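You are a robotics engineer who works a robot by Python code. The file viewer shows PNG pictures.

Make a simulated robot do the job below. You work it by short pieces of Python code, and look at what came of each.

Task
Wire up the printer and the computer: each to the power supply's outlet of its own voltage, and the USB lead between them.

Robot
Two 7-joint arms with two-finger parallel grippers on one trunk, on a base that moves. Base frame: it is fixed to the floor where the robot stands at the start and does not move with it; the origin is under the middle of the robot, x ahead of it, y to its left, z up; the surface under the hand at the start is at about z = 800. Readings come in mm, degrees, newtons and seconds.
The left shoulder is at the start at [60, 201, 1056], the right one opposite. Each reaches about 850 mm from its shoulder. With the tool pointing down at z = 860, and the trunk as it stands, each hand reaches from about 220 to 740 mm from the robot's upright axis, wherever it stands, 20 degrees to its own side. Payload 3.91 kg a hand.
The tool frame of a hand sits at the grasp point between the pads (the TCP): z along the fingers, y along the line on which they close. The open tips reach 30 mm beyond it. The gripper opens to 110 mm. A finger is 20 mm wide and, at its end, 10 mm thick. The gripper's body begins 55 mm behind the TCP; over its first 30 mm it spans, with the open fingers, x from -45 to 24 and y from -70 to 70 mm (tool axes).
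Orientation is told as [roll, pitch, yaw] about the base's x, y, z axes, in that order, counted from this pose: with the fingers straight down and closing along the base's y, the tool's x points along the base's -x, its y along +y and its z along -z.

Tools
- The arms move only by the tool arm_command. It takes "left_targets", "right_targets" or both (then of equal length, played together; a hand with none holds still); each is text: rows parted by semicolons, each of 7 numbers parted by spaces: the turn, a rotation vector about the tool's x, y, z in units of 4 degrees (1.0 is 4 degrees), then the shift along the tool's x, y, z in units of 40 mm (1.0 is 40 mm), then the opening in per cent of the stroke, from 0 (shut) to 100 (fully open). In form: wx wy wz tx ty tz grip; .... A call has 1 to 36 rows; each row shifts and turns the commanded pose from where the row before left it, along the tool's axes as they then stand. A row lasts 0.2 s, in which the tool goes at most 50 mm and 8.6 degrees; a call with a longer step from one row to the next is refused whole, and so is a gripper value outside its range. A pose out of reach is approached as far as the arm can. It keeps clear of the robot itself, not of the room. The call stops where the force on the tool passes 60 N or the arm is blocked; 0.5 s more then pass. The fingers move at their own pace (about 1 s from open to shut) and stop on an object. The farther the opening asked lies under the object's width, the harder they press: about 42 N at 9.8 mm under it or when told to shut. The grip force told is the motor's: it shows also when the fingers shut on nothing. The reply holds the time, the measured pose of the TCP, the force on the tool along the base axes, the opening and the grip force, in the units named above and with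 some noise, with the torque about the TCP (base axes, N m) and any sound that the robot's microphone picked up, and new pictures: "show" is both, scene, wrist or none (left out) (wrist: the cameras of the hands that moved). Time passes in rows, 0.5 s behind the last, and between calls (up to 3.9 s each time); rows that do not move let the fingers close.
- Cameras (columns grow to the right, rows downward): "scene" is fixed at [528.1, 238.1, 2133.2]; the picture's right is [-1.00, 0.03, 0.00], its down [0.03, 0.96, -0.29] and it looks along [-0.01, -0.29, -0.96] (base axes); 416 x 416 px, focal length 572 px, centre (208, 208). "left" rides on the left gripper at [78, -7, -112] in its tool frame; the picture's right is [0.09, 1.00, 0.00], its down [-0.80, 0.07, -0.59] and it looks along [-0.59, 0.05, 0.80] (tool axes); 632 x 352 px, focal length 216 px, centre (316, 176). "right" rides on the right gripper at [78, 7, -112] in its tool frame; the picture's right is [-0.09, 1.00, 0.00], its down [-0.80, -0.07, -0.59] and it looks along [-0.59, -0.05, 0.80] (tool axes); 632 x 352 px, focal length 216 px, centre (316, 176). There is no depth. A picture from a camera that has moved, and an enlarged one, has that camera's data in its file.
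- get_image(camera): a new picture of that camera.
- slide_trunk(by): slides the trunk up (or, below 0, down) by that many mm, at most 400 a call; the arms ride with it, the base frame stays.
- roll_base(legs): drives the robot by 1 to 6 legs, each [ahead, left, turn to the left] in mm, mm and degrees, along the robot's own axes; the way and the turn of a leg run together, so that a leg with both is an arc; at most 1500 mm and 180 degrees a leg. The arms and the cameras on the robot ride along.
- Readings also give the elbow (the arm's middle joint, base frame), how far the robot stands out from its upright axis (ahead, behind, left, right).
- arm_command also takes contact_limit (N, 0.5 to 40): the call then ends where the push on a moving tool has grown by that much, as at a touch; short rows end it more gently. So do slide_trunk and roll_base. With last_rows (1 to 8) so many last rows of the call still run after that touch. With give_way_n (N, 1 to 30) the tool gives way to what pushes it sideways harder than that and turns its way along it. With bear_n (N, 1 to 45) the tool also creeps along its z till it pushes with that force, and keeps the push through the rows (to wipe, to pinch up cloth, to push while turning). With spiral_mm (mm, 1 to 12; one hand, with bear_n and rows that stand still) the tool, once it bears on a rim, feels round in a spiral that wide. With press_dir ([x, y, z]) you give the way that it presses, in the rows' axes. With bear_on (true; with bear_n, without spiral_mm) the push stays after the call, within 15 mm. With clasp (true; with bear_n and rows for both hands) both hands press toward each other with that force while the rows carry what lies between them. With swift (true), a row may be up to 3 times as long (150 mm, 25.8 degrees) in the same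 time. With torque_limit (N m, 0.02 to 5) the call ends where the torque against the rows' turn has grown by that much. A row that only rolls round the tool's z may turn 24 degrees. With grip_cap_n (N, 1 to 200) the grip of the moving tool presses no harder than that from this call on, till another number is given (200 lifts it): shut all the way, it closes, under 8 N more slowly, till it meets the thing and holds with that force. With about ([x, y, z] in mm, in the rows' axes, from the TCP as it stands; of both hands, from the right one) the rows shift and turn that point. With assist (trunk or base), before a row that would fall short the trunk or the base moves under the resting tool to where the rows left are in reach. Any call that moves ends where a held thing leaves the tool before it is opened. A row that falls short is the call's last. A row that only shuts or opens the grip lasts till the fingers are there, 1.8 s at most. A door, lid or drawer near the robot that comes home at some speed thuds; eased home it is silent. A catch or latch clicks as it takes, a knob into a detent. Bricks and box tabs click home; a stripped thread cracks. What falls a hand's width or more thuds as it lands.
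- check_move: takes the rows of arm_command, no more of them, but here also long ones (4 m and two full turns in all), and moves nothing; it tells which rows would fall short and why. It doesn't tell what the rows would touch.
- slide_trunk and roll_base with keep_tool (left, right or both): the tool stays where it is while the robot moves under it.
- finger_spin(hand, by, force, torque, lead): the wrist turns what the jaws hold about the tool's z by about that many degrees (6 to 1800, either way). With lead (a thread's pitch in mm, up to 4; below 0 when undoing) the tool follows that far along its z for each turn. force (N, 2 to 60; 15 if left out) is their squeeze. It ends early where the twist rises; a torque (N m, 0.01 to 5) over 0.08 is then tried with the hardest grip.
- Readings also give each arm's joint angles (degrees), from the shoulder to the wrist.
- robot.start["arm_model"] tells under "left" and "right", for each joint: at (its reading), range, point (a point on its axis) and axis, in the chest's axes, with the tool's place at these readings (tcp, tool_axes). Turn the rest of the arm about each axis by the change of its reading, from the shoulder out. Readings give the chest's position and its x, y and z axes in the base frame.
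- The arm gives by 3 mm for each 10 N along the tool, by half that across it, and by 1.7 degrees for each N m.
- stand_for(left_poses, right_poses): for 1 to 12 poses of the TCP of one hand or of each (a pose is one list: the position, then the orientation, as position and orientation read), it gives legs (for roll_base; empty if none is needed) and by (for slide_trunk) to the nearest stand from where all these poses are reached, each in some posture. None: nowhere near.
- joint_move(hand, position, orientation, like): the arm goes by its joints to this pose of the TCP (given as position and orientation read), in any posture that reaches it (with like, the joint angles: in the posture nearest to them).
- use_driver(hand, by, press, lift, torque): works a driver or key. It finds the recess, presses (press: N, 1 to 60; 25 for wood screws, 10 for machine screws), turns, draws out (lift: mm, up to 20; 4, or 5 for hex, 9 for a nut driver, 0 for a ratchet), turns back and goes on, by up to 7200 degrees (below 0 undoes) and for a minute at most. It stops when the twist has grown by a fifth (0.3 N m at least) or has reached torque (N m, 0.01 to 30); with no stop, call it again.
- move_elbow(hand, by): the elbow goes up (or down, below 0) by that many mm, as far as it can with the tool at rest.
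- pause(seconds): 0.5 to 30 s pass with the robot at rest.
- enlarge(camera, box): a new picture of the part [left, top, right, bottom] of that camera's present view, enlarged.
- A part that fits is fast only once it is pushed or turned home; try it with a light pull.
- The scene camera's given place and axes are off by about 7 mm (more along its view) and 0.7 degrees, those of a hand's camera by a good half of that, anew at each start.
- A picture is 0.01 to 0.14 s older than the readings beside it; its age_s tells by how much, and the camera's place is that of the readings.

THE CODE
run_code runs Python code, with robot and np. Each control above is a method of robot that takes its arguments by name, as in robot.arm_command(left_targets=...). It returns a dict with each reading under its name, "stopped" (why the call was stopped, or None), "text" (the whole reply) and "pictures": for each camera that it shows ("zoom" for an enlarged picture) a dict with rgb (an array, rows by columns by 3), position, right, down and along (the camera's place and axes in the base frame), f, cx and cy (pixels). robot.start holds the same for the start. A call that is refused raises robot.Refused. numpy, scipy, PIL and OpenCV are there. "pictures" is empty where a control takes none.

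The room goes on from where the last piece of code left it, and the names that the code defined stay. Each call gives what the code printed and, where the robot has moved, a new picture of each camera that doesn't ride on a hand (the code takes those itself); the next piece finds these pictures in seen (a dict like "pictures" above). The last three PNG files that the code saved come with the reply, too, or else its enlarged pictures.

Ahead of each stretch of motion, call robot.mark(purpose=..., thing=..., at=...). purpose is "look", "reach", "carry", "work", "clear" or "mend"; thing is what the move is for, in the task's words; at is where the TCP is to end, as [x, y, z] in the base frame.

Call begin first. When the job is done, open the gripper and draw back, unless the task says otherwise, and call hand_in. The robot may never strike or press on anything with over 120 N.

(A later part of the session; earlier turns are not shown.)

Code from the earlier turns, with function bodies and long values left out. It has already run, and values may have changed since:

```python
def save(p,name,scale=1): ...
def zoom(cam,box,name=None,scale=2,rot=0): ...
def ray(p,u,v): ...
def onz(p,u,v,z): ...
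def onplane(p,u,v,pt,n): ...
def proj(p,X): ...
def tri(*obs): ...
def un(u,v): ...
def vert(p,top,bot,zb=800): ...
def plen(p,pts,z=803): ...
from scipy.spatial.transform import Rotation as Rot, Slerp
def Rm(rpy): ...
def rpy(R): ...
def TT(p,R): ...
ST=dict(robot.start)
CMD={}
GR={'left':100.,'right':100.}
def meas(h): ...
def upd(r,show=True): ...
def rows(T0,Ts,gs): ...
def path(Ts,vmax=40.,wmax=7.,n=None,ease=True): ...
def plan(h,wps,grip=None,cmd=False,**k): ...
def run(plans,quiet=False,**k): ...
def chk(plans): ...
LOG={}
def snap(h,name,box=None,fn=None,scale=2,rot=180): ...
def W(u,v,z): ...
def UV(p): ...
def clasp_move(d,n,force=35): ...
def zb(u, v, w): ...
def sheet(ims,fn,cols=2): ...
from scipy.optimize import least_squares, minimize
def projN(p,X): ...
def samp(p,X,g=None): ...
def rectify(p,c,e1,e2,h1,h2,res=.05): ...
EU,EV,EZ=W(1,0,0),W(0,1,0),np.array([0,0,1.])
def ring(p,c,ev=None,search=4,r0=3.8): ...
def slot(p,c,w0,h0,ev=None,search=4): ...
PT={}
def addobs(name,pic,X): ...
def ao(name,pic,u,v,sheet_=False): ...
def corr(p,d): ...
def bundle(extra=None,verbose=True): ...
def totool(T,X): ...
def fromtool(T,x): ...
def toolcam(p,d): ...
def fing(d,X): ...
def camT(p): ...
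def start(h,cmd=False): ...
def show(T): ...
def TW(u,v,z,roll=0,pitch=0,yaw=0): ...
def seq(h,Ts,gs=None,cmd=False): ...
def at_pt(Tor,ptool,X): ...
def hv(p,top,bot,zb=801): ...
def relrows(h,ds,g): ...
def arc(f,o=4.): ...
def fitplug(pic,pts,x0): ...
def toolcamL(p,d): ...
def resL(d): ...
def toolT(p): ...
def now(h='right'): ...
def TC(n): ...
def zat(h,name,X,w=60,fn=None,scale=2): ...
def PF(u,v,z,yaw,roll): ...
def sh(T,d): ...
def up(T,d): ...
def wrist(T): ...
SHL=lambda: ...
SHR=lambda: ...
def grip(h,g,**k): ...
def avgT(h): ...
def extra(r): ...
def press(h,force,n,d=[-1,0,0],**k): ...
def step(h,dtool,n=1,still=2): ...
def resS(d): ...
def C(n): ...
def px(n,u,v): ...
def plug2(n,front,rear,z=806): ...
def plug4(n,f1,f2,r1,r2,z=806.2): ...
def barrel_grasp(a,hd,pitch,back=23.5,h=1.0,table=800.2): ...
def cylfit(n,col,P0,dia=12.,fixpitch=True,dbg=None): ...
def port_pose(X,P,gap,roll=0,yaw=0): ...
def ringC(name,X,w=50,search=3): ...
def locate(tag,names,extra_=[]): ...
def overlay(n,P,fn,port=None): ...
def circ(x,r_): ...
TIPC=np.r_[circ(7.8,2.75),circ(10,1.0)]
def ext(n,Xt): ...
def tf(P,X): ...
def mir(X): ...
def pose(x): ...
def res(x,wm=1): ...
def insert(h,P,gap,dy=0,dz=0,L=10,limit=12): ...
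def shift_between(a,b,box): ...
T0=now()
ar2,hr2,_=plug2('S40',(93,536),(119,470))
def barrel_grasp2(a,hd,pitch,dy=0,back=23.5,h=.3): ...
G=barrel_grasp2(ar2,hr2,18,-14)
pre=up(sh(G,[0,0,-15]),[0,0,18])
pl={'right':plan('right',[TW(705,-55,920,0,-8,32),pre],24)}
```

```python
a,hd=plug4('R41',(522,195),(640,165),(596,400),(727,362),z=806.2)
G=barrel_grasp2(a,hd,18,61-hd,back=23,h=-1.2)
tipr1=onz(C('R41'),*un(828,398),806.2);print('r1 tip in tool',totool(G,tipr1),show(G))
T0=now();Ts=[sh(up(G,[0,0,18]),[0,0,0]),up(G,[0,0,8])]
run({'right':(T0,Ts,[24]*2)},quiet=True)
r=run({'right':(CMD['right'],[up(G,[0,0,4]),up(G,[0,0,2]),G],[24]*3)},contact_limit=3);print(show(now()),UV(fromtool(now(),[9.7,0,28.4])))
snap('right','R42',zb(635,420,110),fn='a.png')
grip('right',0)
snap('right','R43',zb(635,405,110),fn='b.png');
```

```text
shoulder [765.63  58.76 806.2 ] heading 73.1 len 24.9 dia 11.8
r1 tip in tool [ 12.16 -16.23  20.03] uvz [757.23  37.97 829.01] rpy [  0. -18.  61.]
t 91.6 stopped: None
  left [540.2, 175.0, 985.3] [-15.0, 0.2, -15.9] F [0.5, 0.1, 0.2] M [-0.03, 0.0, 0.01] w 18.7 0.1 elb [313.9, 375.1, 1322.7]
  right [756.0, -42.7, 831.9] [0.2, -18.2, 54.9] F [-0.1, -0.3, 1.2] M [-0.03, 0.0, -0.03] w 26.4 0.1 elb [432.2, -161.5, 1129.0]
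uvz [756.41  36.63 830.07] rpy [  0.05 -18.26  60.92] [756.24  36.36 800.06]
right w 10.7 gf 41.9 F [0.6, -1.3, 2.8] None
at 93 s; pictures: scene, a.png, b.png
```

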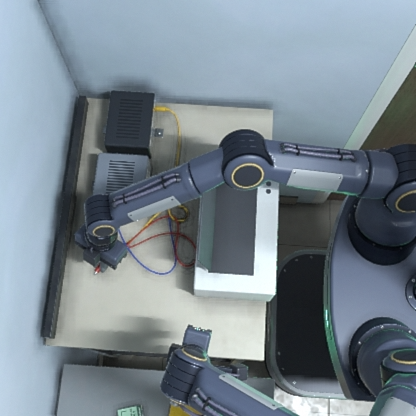

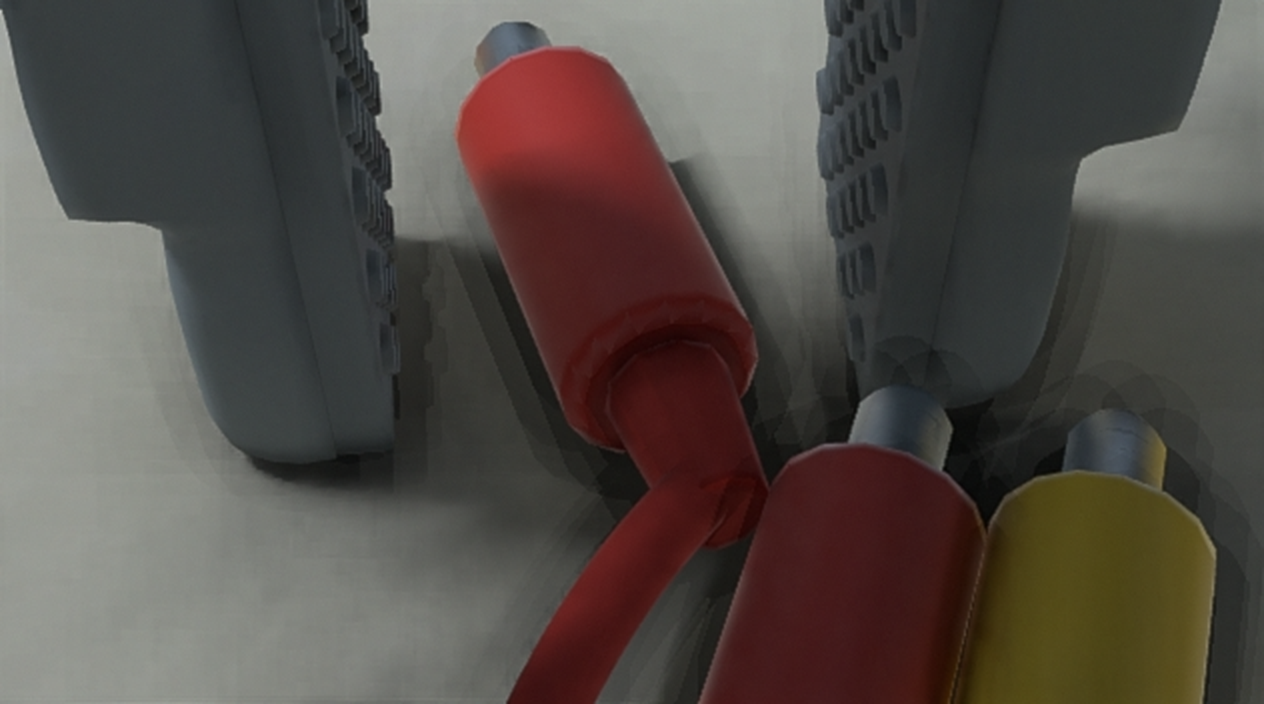

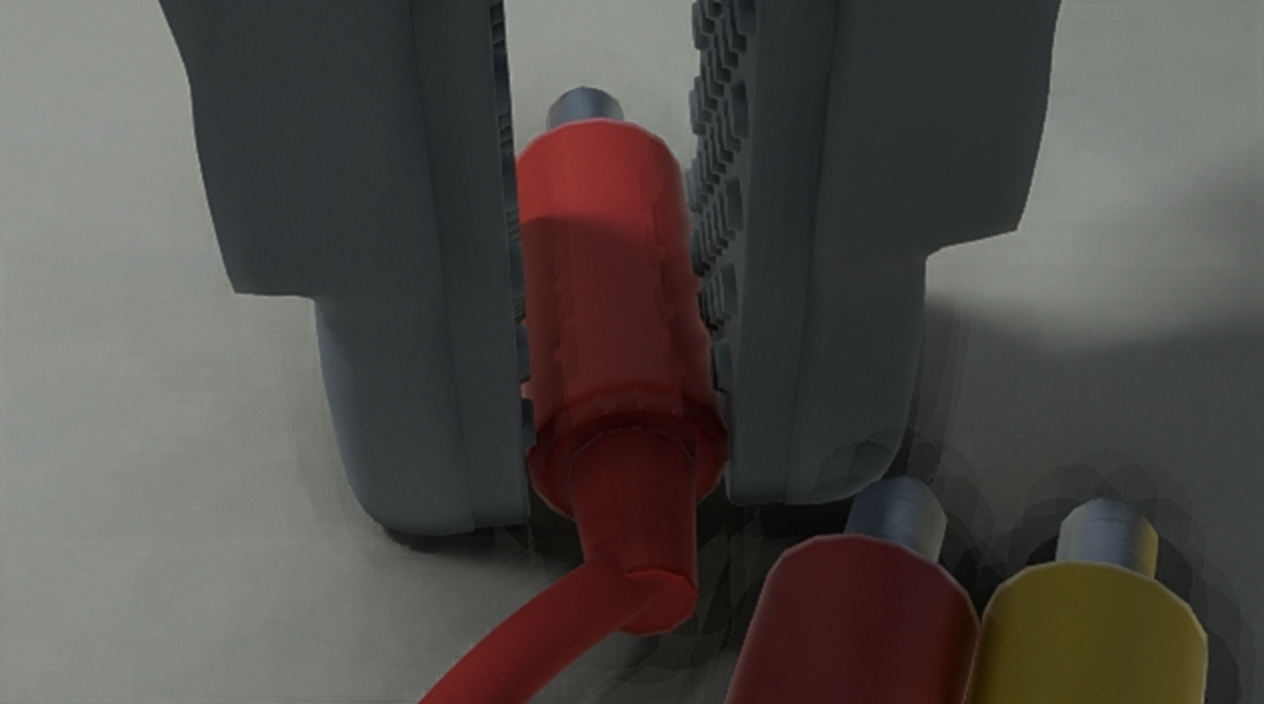

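```python
def fitbarrel(n,P0,tip_t,tip_c,sh_t,rear_t,rear_c,sx=.5,sp=1e-2,ex=None):
    def pose(x):
        P=P0.copy();P[:3,:3]=P0[:3,:3]@Rot.from_rotvec([0,-np.radians(x[3]),np.radians(x[4])]).as_matrix();P[:3,3]=fromtool(P0,[-18+x[0],x[1],x[2]])+P[:3,:3]@[18,0,0];return P
    def res(x):
        P=pose(x);a=ext(n,tf(P,TIPC));b=ext(n,tf(P,circ(0,6)));c=ext(n,tf(P,circ(-25,6)))
        return np.r_[(a['t']-tip_t)/3,(a['c']-tip_c)/2,(b['t']-sh_t)/2,(c['t']-rear_t)/2.5,(c['c']-rear_c)/2,x[0]/sx[0],x[2]/sx[1],x[3]/sp,x[4]/1.,ex(P) if ex else []]
    s=least_squares(res,np.zeros(5));print(s.x,s.fun);return pose(s.x)
def P_on_table(pitch,back=23,h=0):
    P=np.eye(4);P[:3,:3]=Rm([0,-pitch,0]).T;P[:3,3]=np.array([9.7,0,28.4])+P[:3,:3]@[back,0,6-h];return P
PRd=fitbarrel('R43',P_on_table(18.2),87,585,119,384,628,sx=(5,.3),sp=.5);print(PRd)
GP=port_pose(PT['ps24'],PRd,5,0);print(show(GP))
robot.mark(purpose='carry',thing='printer power lead',at=list(GP[:3,3]))
wp=[TW(750,32,868,0,-17,56),TW(700,-35,918,0,-8,30),TW(655,-120,926,0,0,8),TW(645,-215,912,0,-5,0),TW(626,-256,878,0,-15,0),GP]
pl={'right':plan('right',wp,0,vmax=32)};chk(pl);run(pl);print(show(now()))
snap('right','R44',fn='a.png');snap('right','R44y',zb(635,405,110));overlay('R44y',PRd,'b.png');snap('scene','S44',[85,150,235,300],fn='c.png');
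```

```text
[ 0.56 -0.26  0.05  0.32  0.2 ] [ 0.46  0.08  0.08 -0.35 -0.07  0.11  0.16  0.63  0.2 ]
[[ -0.95   0.    -0.31 -14.6 ]
 [  0.     1.    -0.    -0.2 ]
 [  0.31  -0.    -0.95  29.92]
 [  0.     0.     0.     1.  ]]
uvz [ 625.71 -261.14  863.95] rpy [ -0.   -17.88  -0.2 ]
every row is in reach
t 96.4 stopped: None
  left [539.9, 174.8, 985.4] [-15.0, 0.2, -15.9] F [-0.3, -0.2, -0.5] M [0.01, 0.0, -0.01] w 18.7 0.0 elb [315.8, 376.8, 1326.9]
  right [593.7, -324.9, 865.4] [-0.1, -17.6, -6.3] F [0.1, 0.2, -0.4] M [0.0, -0.02, 0.0] w 10.7 41.9 elb [313.9, -275.4, 1284.0]
uvz [ 624.   -259.89  864.58] rpy [ -0.14 -17.62  -0.18]
at 96 s; pictures: scene, a.png, b.png, c.png
```

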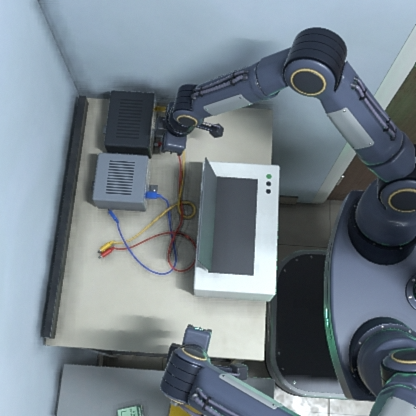

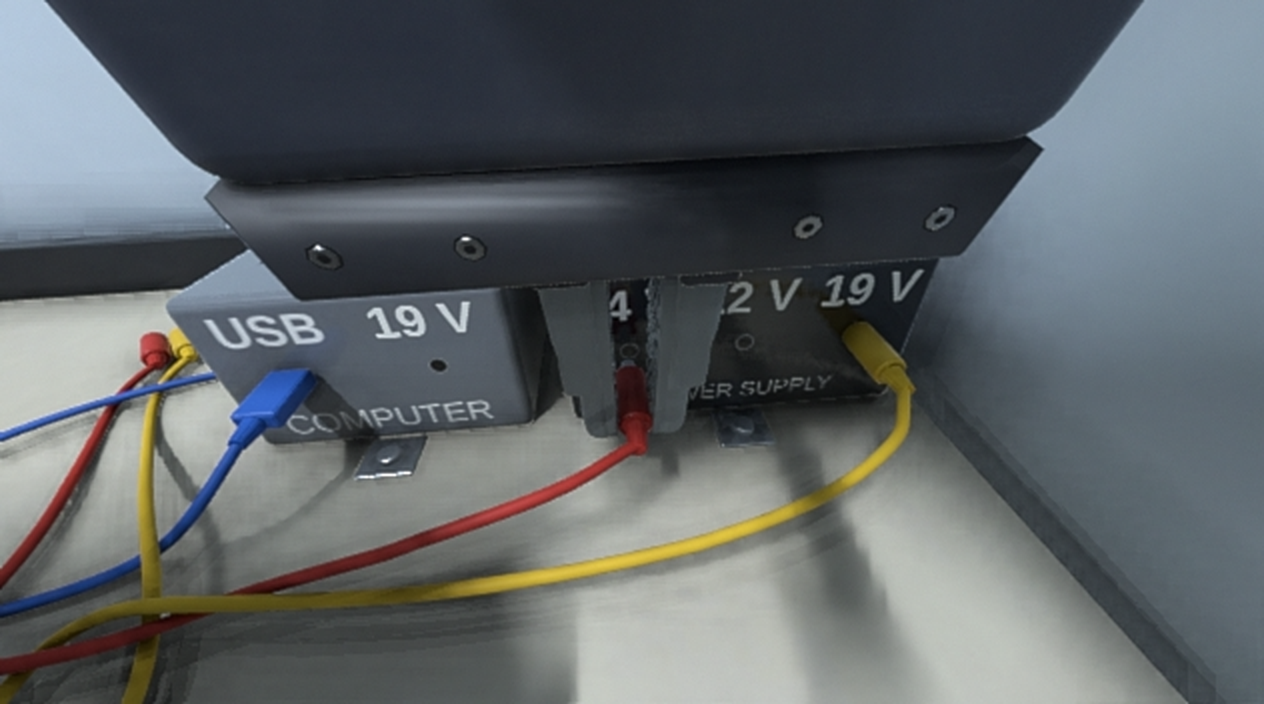

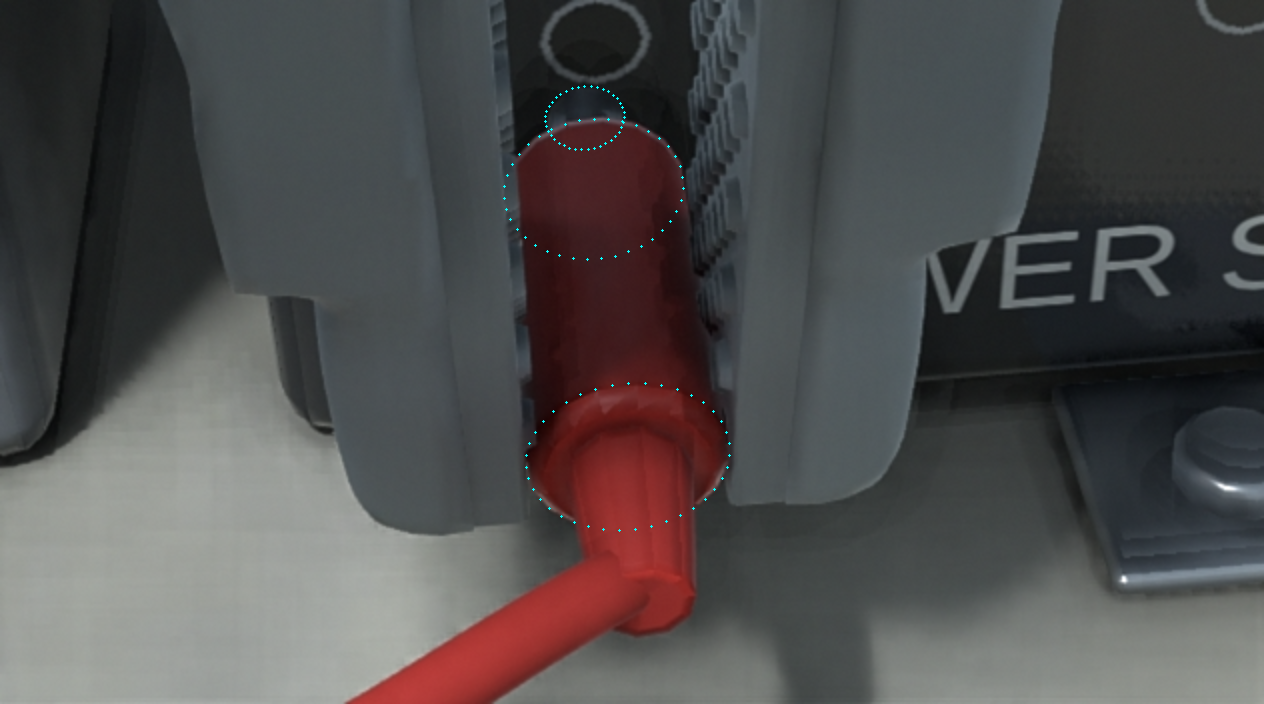

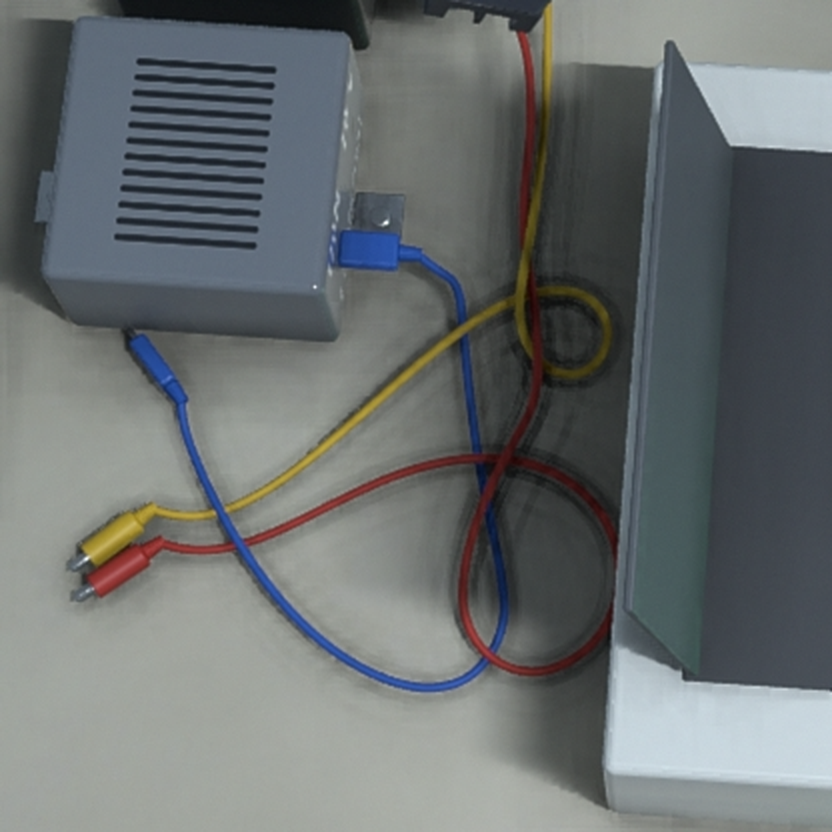

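```python
d=locate('R44',['ps24','ps12','pc19'])
T=toolT(LOG['R44ps24']);p=C('R44ps24');Y,_,_=ring(p,PT['ps24']+d,search=1);port=onplane(p,*proj(p,Y),PT['ps24']+d,EU)
q=totool(T@PRd,port);print('port in plug',q,'axis',UV((T@PRd)[:3,0])*57.3)
if abs(q[1])<3 and abs(q[2])<3 and 12<q[0]<20:
    robot.mark(purpose='work',thing='printer power lead',at=list(T[:3,3]+q[0]*EU))
    insert('right',PRd,q[0]-10,q[1],q[2],limit=13)
snap('right','R45y',zb(635,405,110));overlay('R45y',PRd,'b.png')
```

```text
ps24 [ 663.79 -261.7   840.69] r 3.57 s 145
ps12 [ 663.58 -309.78  840.69] r 3.57 s 149
pc19 [ 664.6  -184.26  840.35] r 3.60 s 129
shift [ 0.45 -0.22  0.41] [ 0.61 -0.06 -0.42 -0.45 -0.17  0.46  0.29 -0.18  0.27]
port in plug [17.27 -1.49 -0.04] axis [57.3  -0.02 -0.27]
moved [18.17 -1.61  0.3 ] F [-11.45  -0.1    6.3 ] w 10.7 ['heard: snap']
at 98 s; pictures: scene, b.png
```

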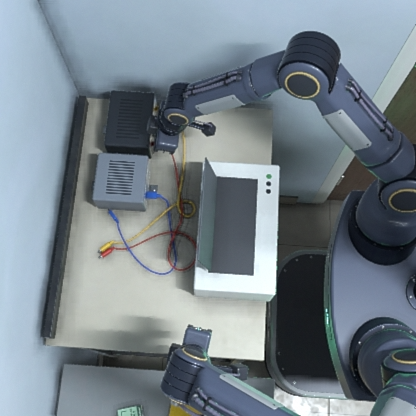

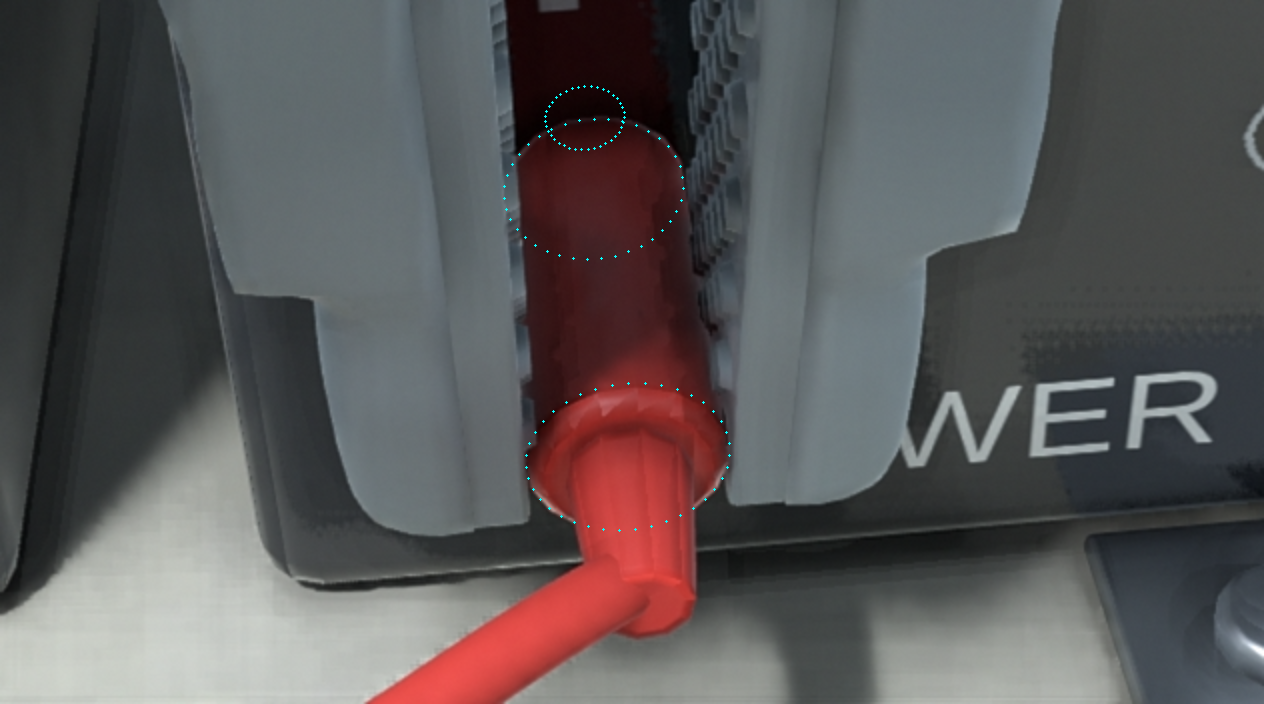

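```python
def pullcheck(h,P,target=3.):
    ax=UV(now(h)[:3,:3]@P[:3,0]);f=UV(ST[h+'_contact_force'])@ax
    f=step(h,-P[:3,0]*(target-f)/2.4,3,3)@ax
    if f<1.5: f=step(h,-P[:3,0]*(target-f)/2.6,1,3)@ax
    print('pull',f);return f
pullcheck('right',PRd)
snap('right','R46y',zb(635,405,110));overlay('R46y',PRd,'b.png');print(shift_between('R45y','R46y',(960,360,1230,480)))
snap('scene','S46',[90,230,130,270],fn='c.png');
```

```text
moved [-0.51  0.05 -0.5 ] F [-0.27 -0.33  1.6 ] mean [-0.79  0.29  1.88] []
moved [-1.04  0.29  0.1 ] F [5.41 0.17 1.  ] mean [4.49 0.61 0.87] []
pull 4.474432846915132
(2, 4, 0.98)
at 101 s; pictures: scene, b.png, c.png
```

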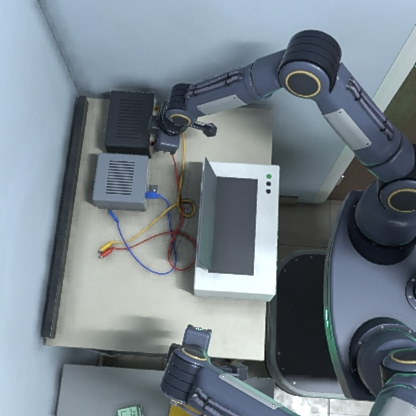

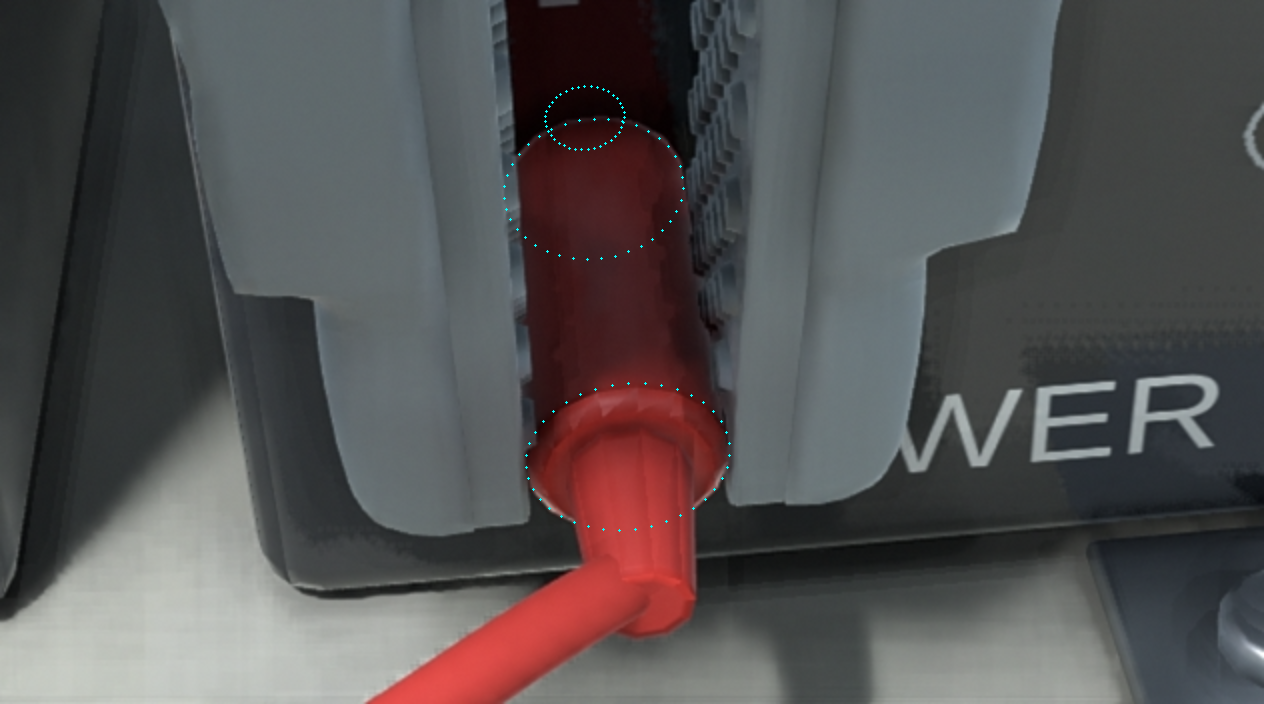

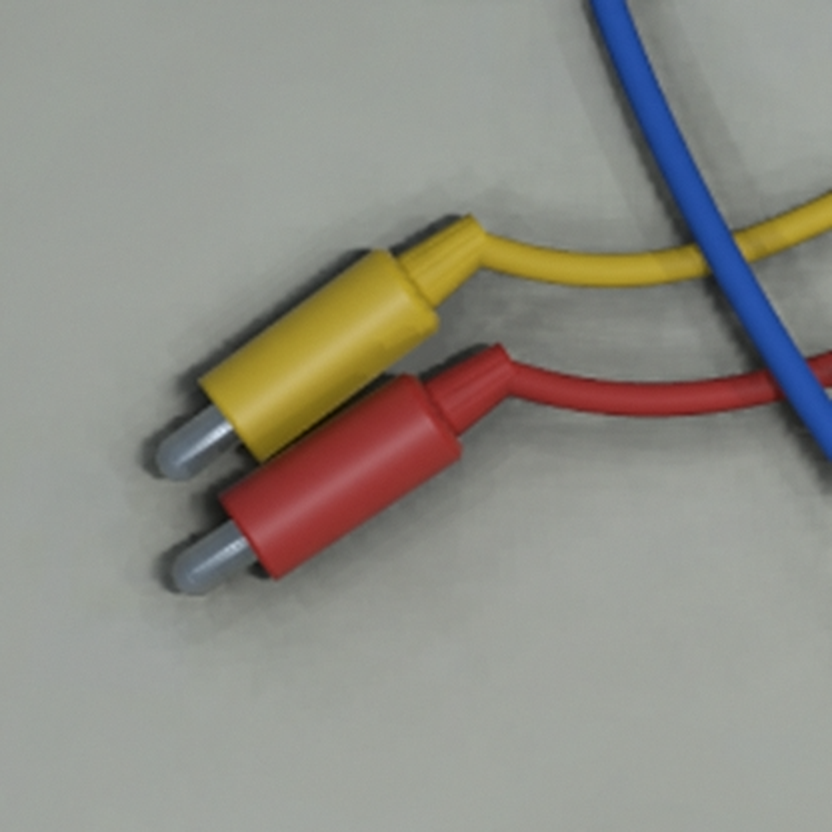

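```python
ay,hy=plug4('S46',(198,382),(258,463),(385,250),(440,325));ar,hr=plug4('S46',(218,497),(277,579),(410,372),(463,448))
robot.mark(purpose='clear',thing='printer power lead',at=list(W(640,-235,915)))
r=robot.arm_command(right_targets='0 0 0 %.4f %.4f %.4f 0;0 0 0 0 0 0 19'%tuple(PRd[:3,0]*1.5/40));GR['right']=19.;upd(r,False)
G=barrel_grasp(ay,hy,16,back=23,h=.3);fw=W(np.cos(np.radians(hy)),np.sin(np.radians(hy)),0)
pre=G.copy();pre[:3,3]+=fw*40+EZ*28;print(show(pre),np.linalg.norm(wrist(pre)-SHR()))
pl={'right':plan('right',[sh(now(),[0,0,-30]),TW(648,-225,922,0,-3,0),TW(668,-120,926,0,0,10),TW(735,-25,910,0,-10,28),pre],19,vmax=36)};chk(pl)
robot.mark(purpose='reach',thing='computer power lead',at=list(G[:3,3]))
run(pl);print(show(now()))
zat('right','R47',W(ay[0],ay[1]+5,806),170,fn='a.png');
```

```text
shoulder [762.58   5.81 806.2 ] heading 41.7 len 25.8 dia 12.0
shoulder [758.77  19.06 806.2 ] heading 39.4 len 25.6 dia 12.0
uvz [776.39  18.11 858.47] rpy [  0.   -16.    41.67] 626.9044419380289
every row is in reach
t 105.8 stopped: None
  left [539.8, 175.7, 985.2] [-15.0, 0.2, -15.9] F [-0.4, 0.4, -0.7] M [-0.02, 0.0, -0.03] w 18.7 0.0 elb [315.1, 373.3, 1323.8]
  right [774.8, -63.7, 859.3] [-0.1, -16.2, 35.7] F [-0.3, 0.3, -0.4] M [-0.02, 0.01, 0.02] w 20.6 0.0 elb [428.2, -152.4, 1140.5]
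uvz [775.32  19.   858.51] rpy [ -0.26 -16.02  41.81]
at 106 s; pictures: scene, a.png
```

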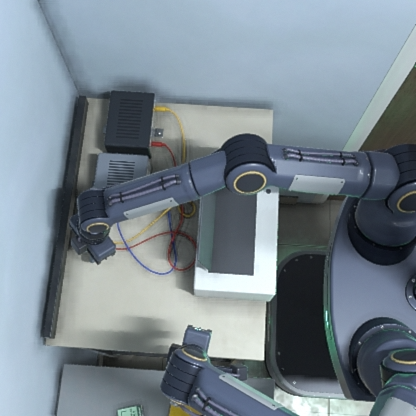

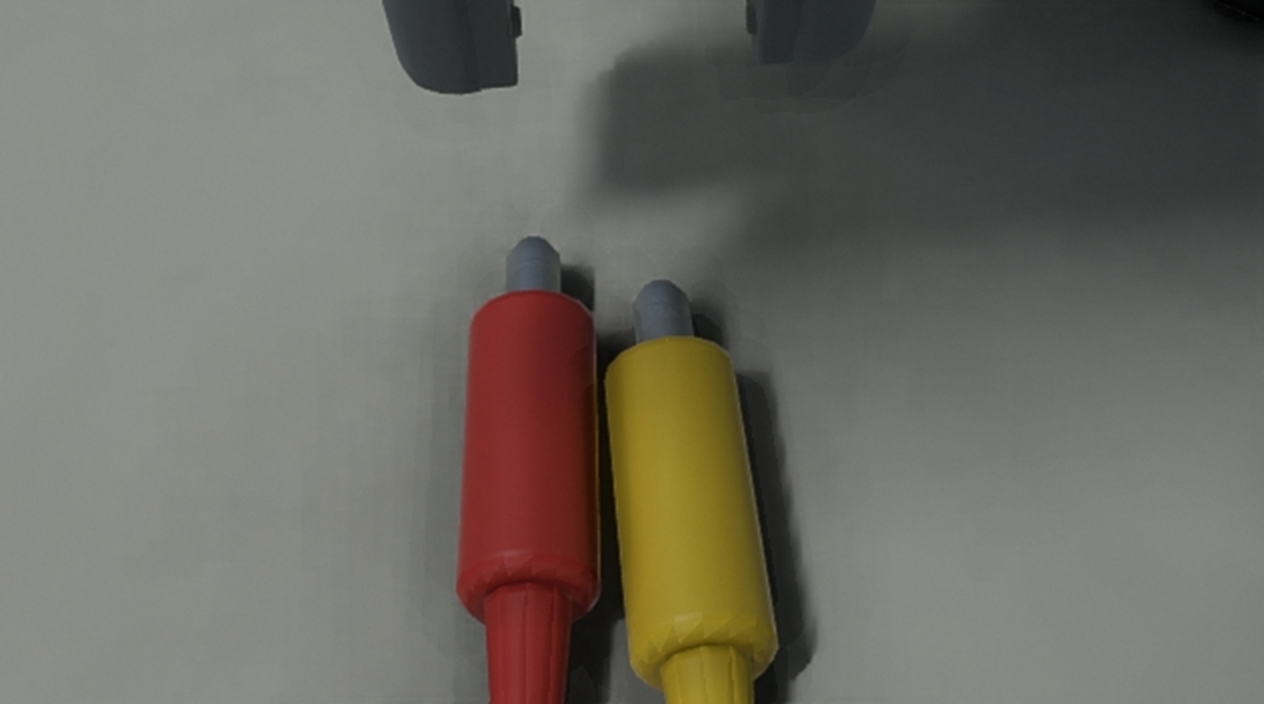

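```python
ay,hy=plug4('R47',(604,380),(734,372),(630,660),(778,645));ar,hr=plug4('R47',(470,328),(595,322),(457,585),(601,585))
G=barrel_grasp(ay,hy,16,back=23,h=0);fw=W(np.cos(np.radians(hy)),np.sin(np.radians(hy)),0);lf=np.cross(EZ,fw)
print('red tip',totool(PF(*ay,hy,0),onz(C('R47'),*un(533,243),806.2)))
def off(T,f=0,l=0,z=0): Q=T.copy();Q[:3,3]+=fw*f+lf*l+EZ*z;return Q
Ts=[off(G,43,-1.5,19),off(G,44,-2.5,8),off(G,42,-2.5,2.5),off(G,34,-2.5,2),off(G,25,-2.5,2),off(G,16,-2.5,2),off(G,8,-2,2),off(G,2,-1,2),off(G,0,0,1.8)]
robot.mark(purpose='reach',thing='computer power lead',at=list(G[:3,3]))
pl={'right':seq('right',Ts,19)};chk(pl);run(pl);print(UV(fromtool(now(),[9.7,0,28.4])))
snap('right','R48',zb(635,440,170),fn='a.png');
```

```text
shoulder [762.32   5.73 806.2 ] heading 42.3 len 24.7 dia 12.1
shoulder [759.01  19.45 806.2 ] heading 38.9 len 24.6 dia 12.0
red tip [16.1  11.88  0.  ]
every row is in reach
t 107.9 stopped: None
  left [539.8, 175.6, 985.2] [-15.0, 0.2, -15.9] F [0.0, -0.6, -0.5] M [0.0, 0.01, -0.04] w 18.7 0.0 elb [315.1, 373.3, 1323.8]
  right [742.9, -88.9, 831.7] [0.2, -16.2, 36.2] F [0.3, 0.7, 0.0] M [0.03, -0.02, -0.01] w 20.6 0.1 elb [419.1, -178.7, 1169.5]
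[745.41 -11.17 803.12]
at 108 s; pictures: scene, a.png
```

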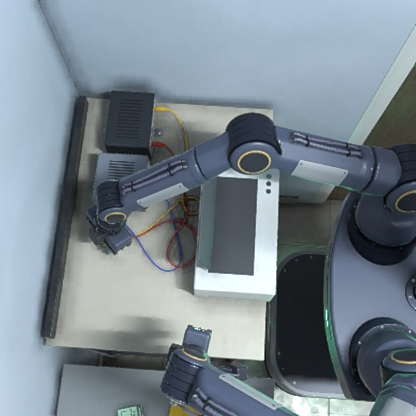

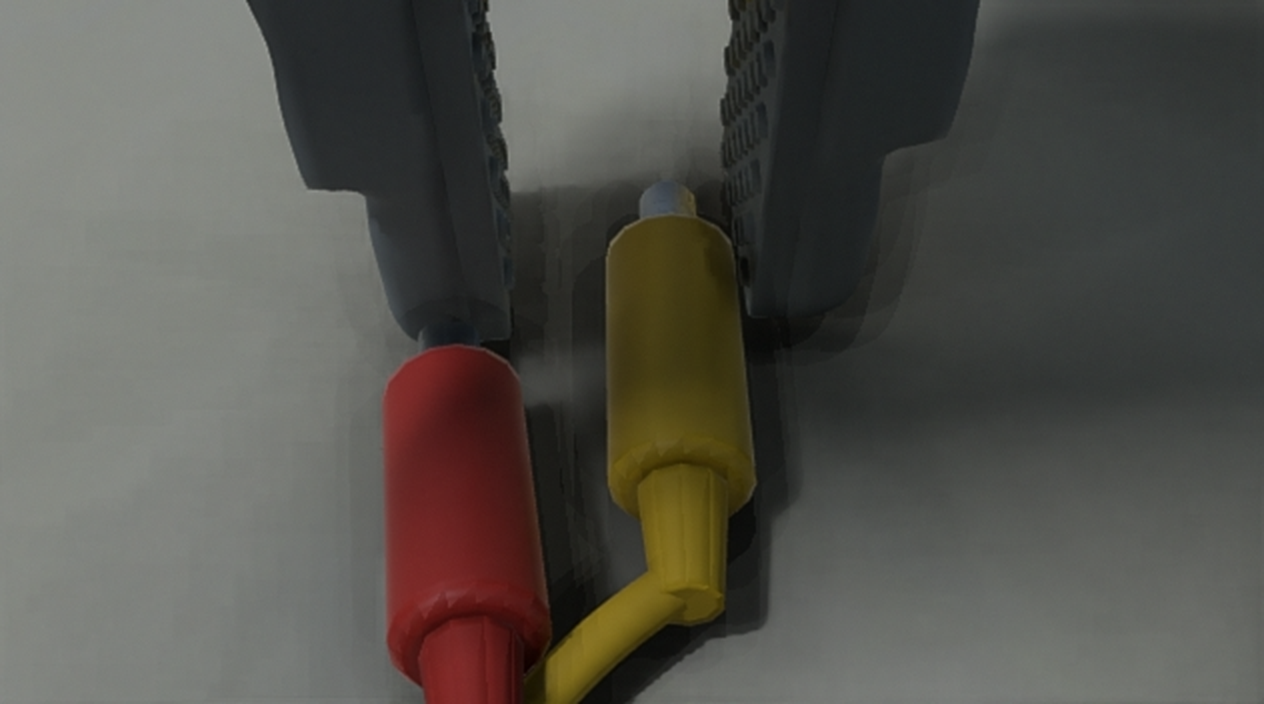

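```python
ay,hy=plug4('R48',(607,258),(737,255),(609,485),(757,480));ar,hr=plug4('R48',(385,405),(523,390),(388,648),(551,632))
T=toolT(LOG['R48']);print('y',totool(T,W(*ay)),'r',totool(T,W(*ar)))
G=barrel_grasp(ay,42.5,16,back=24,h=0);fw=W(np.cos(np.radians(42.5)),np.sin(np.radians(42.5)),0);lf=np.cross(EZ,fw)
b=float((T[:3,3]-G[:3,3])@fw);print(b)
Ts=[off(G,b+.5,-1.5,2.5),off(G,b-2,-3.3,2),off(G,b*.45,-3.3,1.5),off(G,0,-3,1)]
run({'right':seq('right',Ts,19)},quiet=True)
r=run({'right':(CMD['right'],[off(G,0,-2.5,-.5),off(G,0,-2.5,-1.5)],[19]*2)},contact_limit=3);print(UV(fromtool(now(),[9.7,0,28.4])))
snap('right','R49',zb(635,420,140),fn='a.png');
```

```text
shoulder [752.76 -11.02 806.2 ] heading 37.9 len 25.6 dia 12.3
shoulder [728.16  -5.53 806.2 ] heading 44.9 len 23.3 dia 12.0
y [ 3.5  -4.81 26.99] r [17.49 15.76 22.95]
18.31391415227112
t 110.2 stopped: stopped in row 2 (right hand): the force on the tool changed by as much as was asked; the commanded pose now lies on the row's line, as far along as the tool got
  left [539.8, 175.4, 985.2] [-15.0, 0.2, -15.9] F [0.7, 0.0, 1.0] M [0.02, -0.01, -0.01] w 18.7 0.1 elb [315.1, 373.3, 1323.8]
  right [732.6, -106.1, 832.2] [-0.1, -15.9, 36.8] F [-1.1, 0.4, 0.1] M [-0.03, 0.02, 0.0] w 20.6 0.1 elb [416.1, -191.0, 1177.7]
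[737.39 -28.53 800.81]
at 110 s; pictures: scene, a.png
```

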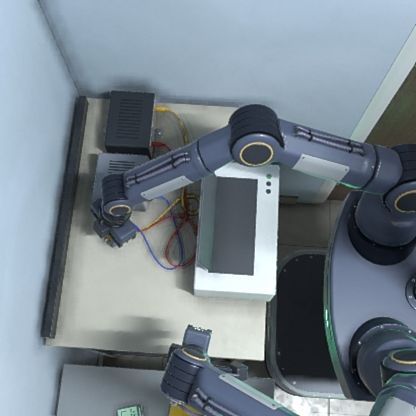

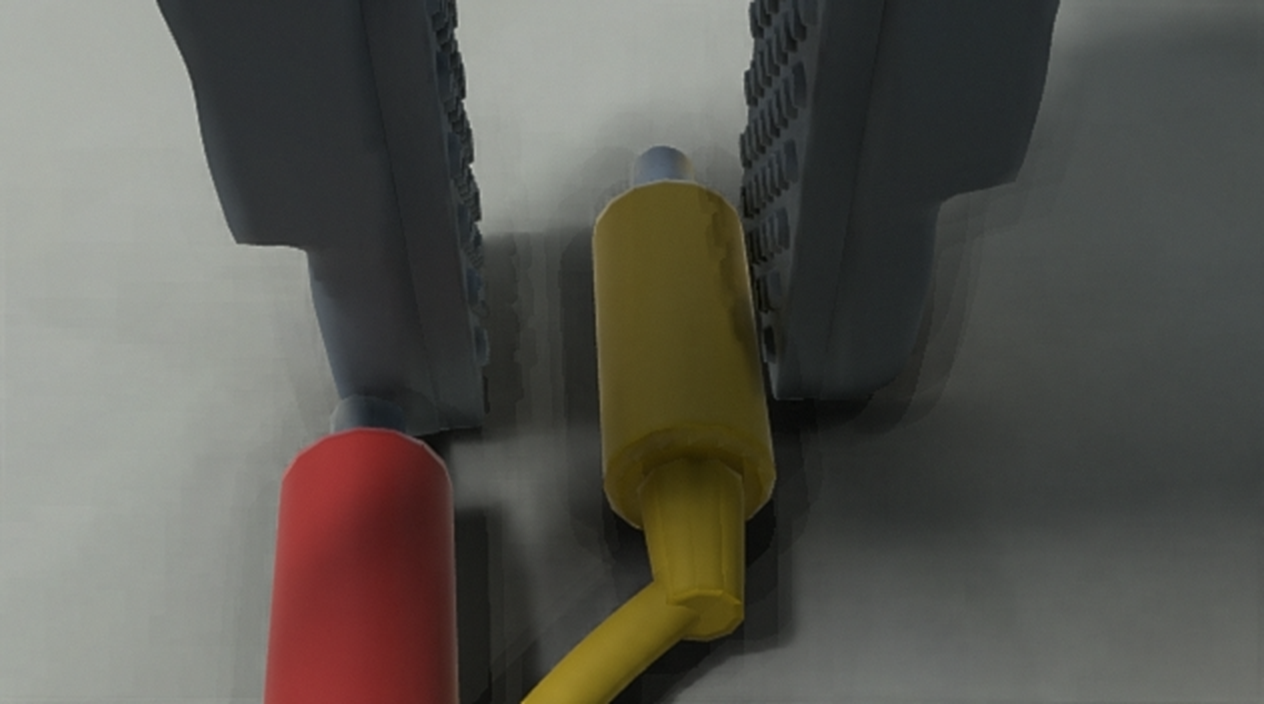

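```python
ay,hy=plug4('R49',(593,238),(743,232),(603,485),(777,478));ar,hr=plug4('R49',(282,495),(452,490),(266,700),(459,700))
T=toolT(LOG['R49']);print('y',totool(T,W(*ay)),'r',totool(T,W(*ar)))
G=barrel_grasp(ay,42.5,16,back=23.5,h=0);dd=G[:3,3]-T[:3,3];b=-float(dd@fw);l=float(dd@lf);print(b,l)
Ts=[off(T,.5,l*.6,1),off(T,.5,l,1),off(T,.5,l,1),off(T,-b*.5,l,1),off(T,-b,l,.3),off(T,-b,l,0)]
run({'right':(T,Ts,[13.5]*6)});
snap('right','R50',zb(635,420,140),fn='a.png');
```

```text
shoulder [750.41 -22.88 806.2 ] heading 40.2 len 25.0 dia 12.0
shoulder [717.15 -21.45 806.2 ] heading 42.7 len 16.6 dia 11.9
y [-4.66 -4.69 26.91] r [17.9  18.92 20.4 ]
10.105368701990054 -4.7106153800894415
t 112.1 stopped: None
  left [539.7, 175.5, 985.3] [-15.0, 0.2, -15.9] F [-0.4, -1.2, 0.0] M [0.02, 0.0, -0.02] w 18.7 0.1 elb [315.1, 373.3, 1323.8]
  right [727.4, -116.0, 830.7] [-0.1, -15.8, 36.6] F [0.2, -0.3, 2.3] M [0.0, 0.03, 0.04] w 14.7 0.1 elb [412.6, -197.6, 1182.1]
at 112 s; pictures: scene, a.png
```

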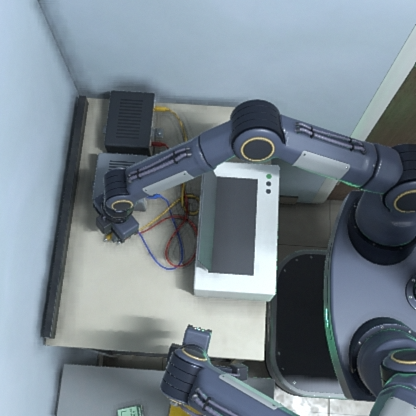

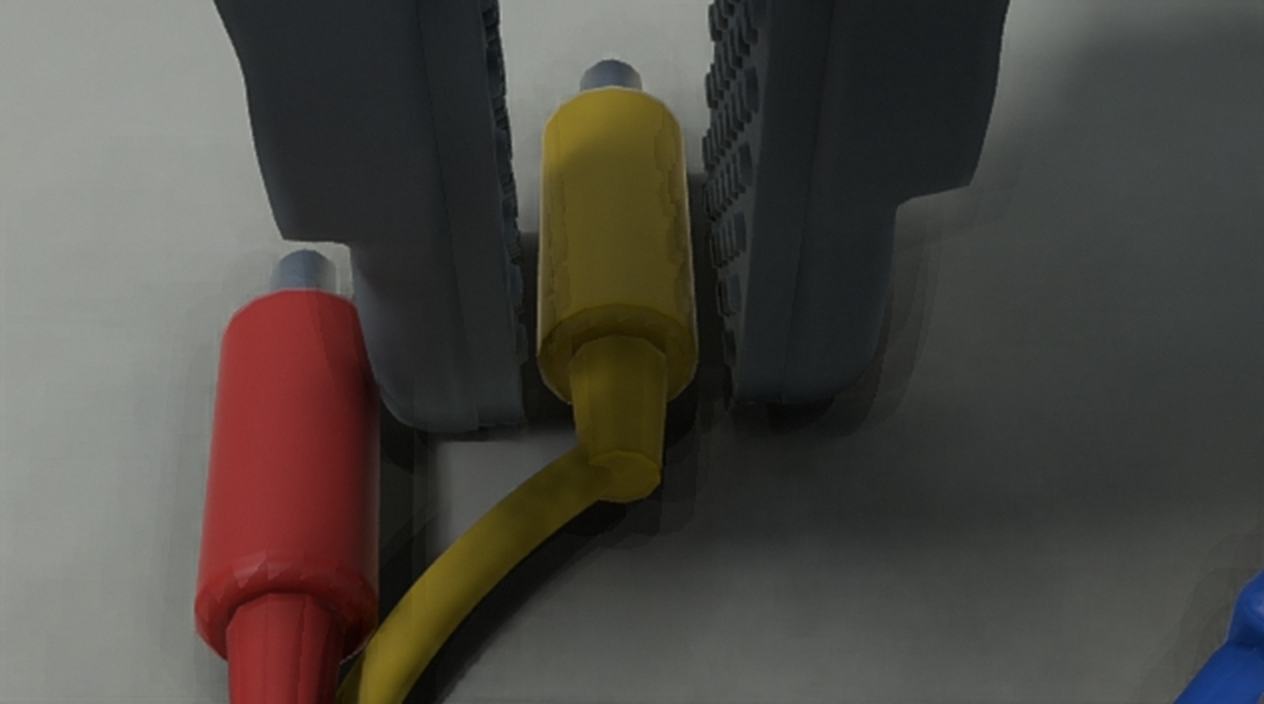

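```python
grip('right',0)
snap('right','R51',zb(635,405,110),fn='a.png')
robot.mark(purpose='carry',thing='computer power lead',at=list(W(626,-190,864)))
wp=[TW(735,-38,862,0,-15,41),TW(720,-62,915,0,-9,28),TW(690,-120,930,3,-2,12)]
pl={'right':plan('right',wp,0,vmax=30)};chk(pl);run(pl)
snap('right','R52',fn='b.png');snap('scene','S52',[85,150,235,300],fn='c.png');
```

```text
right w 10.7 gf 41.7 F [0.2, 0.7, 2.4] None
every row is in reach
t 115.1 stopped: None
  left [539.8, 175.4, 985.3] [-15.0, 0.2, -15.9] F [-0.7, 0.3, -0.7] M [-0.01, -0.01, -0.03] w 18.7 0.1 elb [315.1, 373.3, 1323.8]
  right [675.1, -192.2, 930.3] [3.3, -1.9, 6.1] F [0.6, -0.3, -0.9] M [0.02, 0.01, 0.0] w 10.6 41.7 elb [371.7, -206.0, 1246.3]
at 115 s; pictures: scene, a.png, b.png, c.png
```

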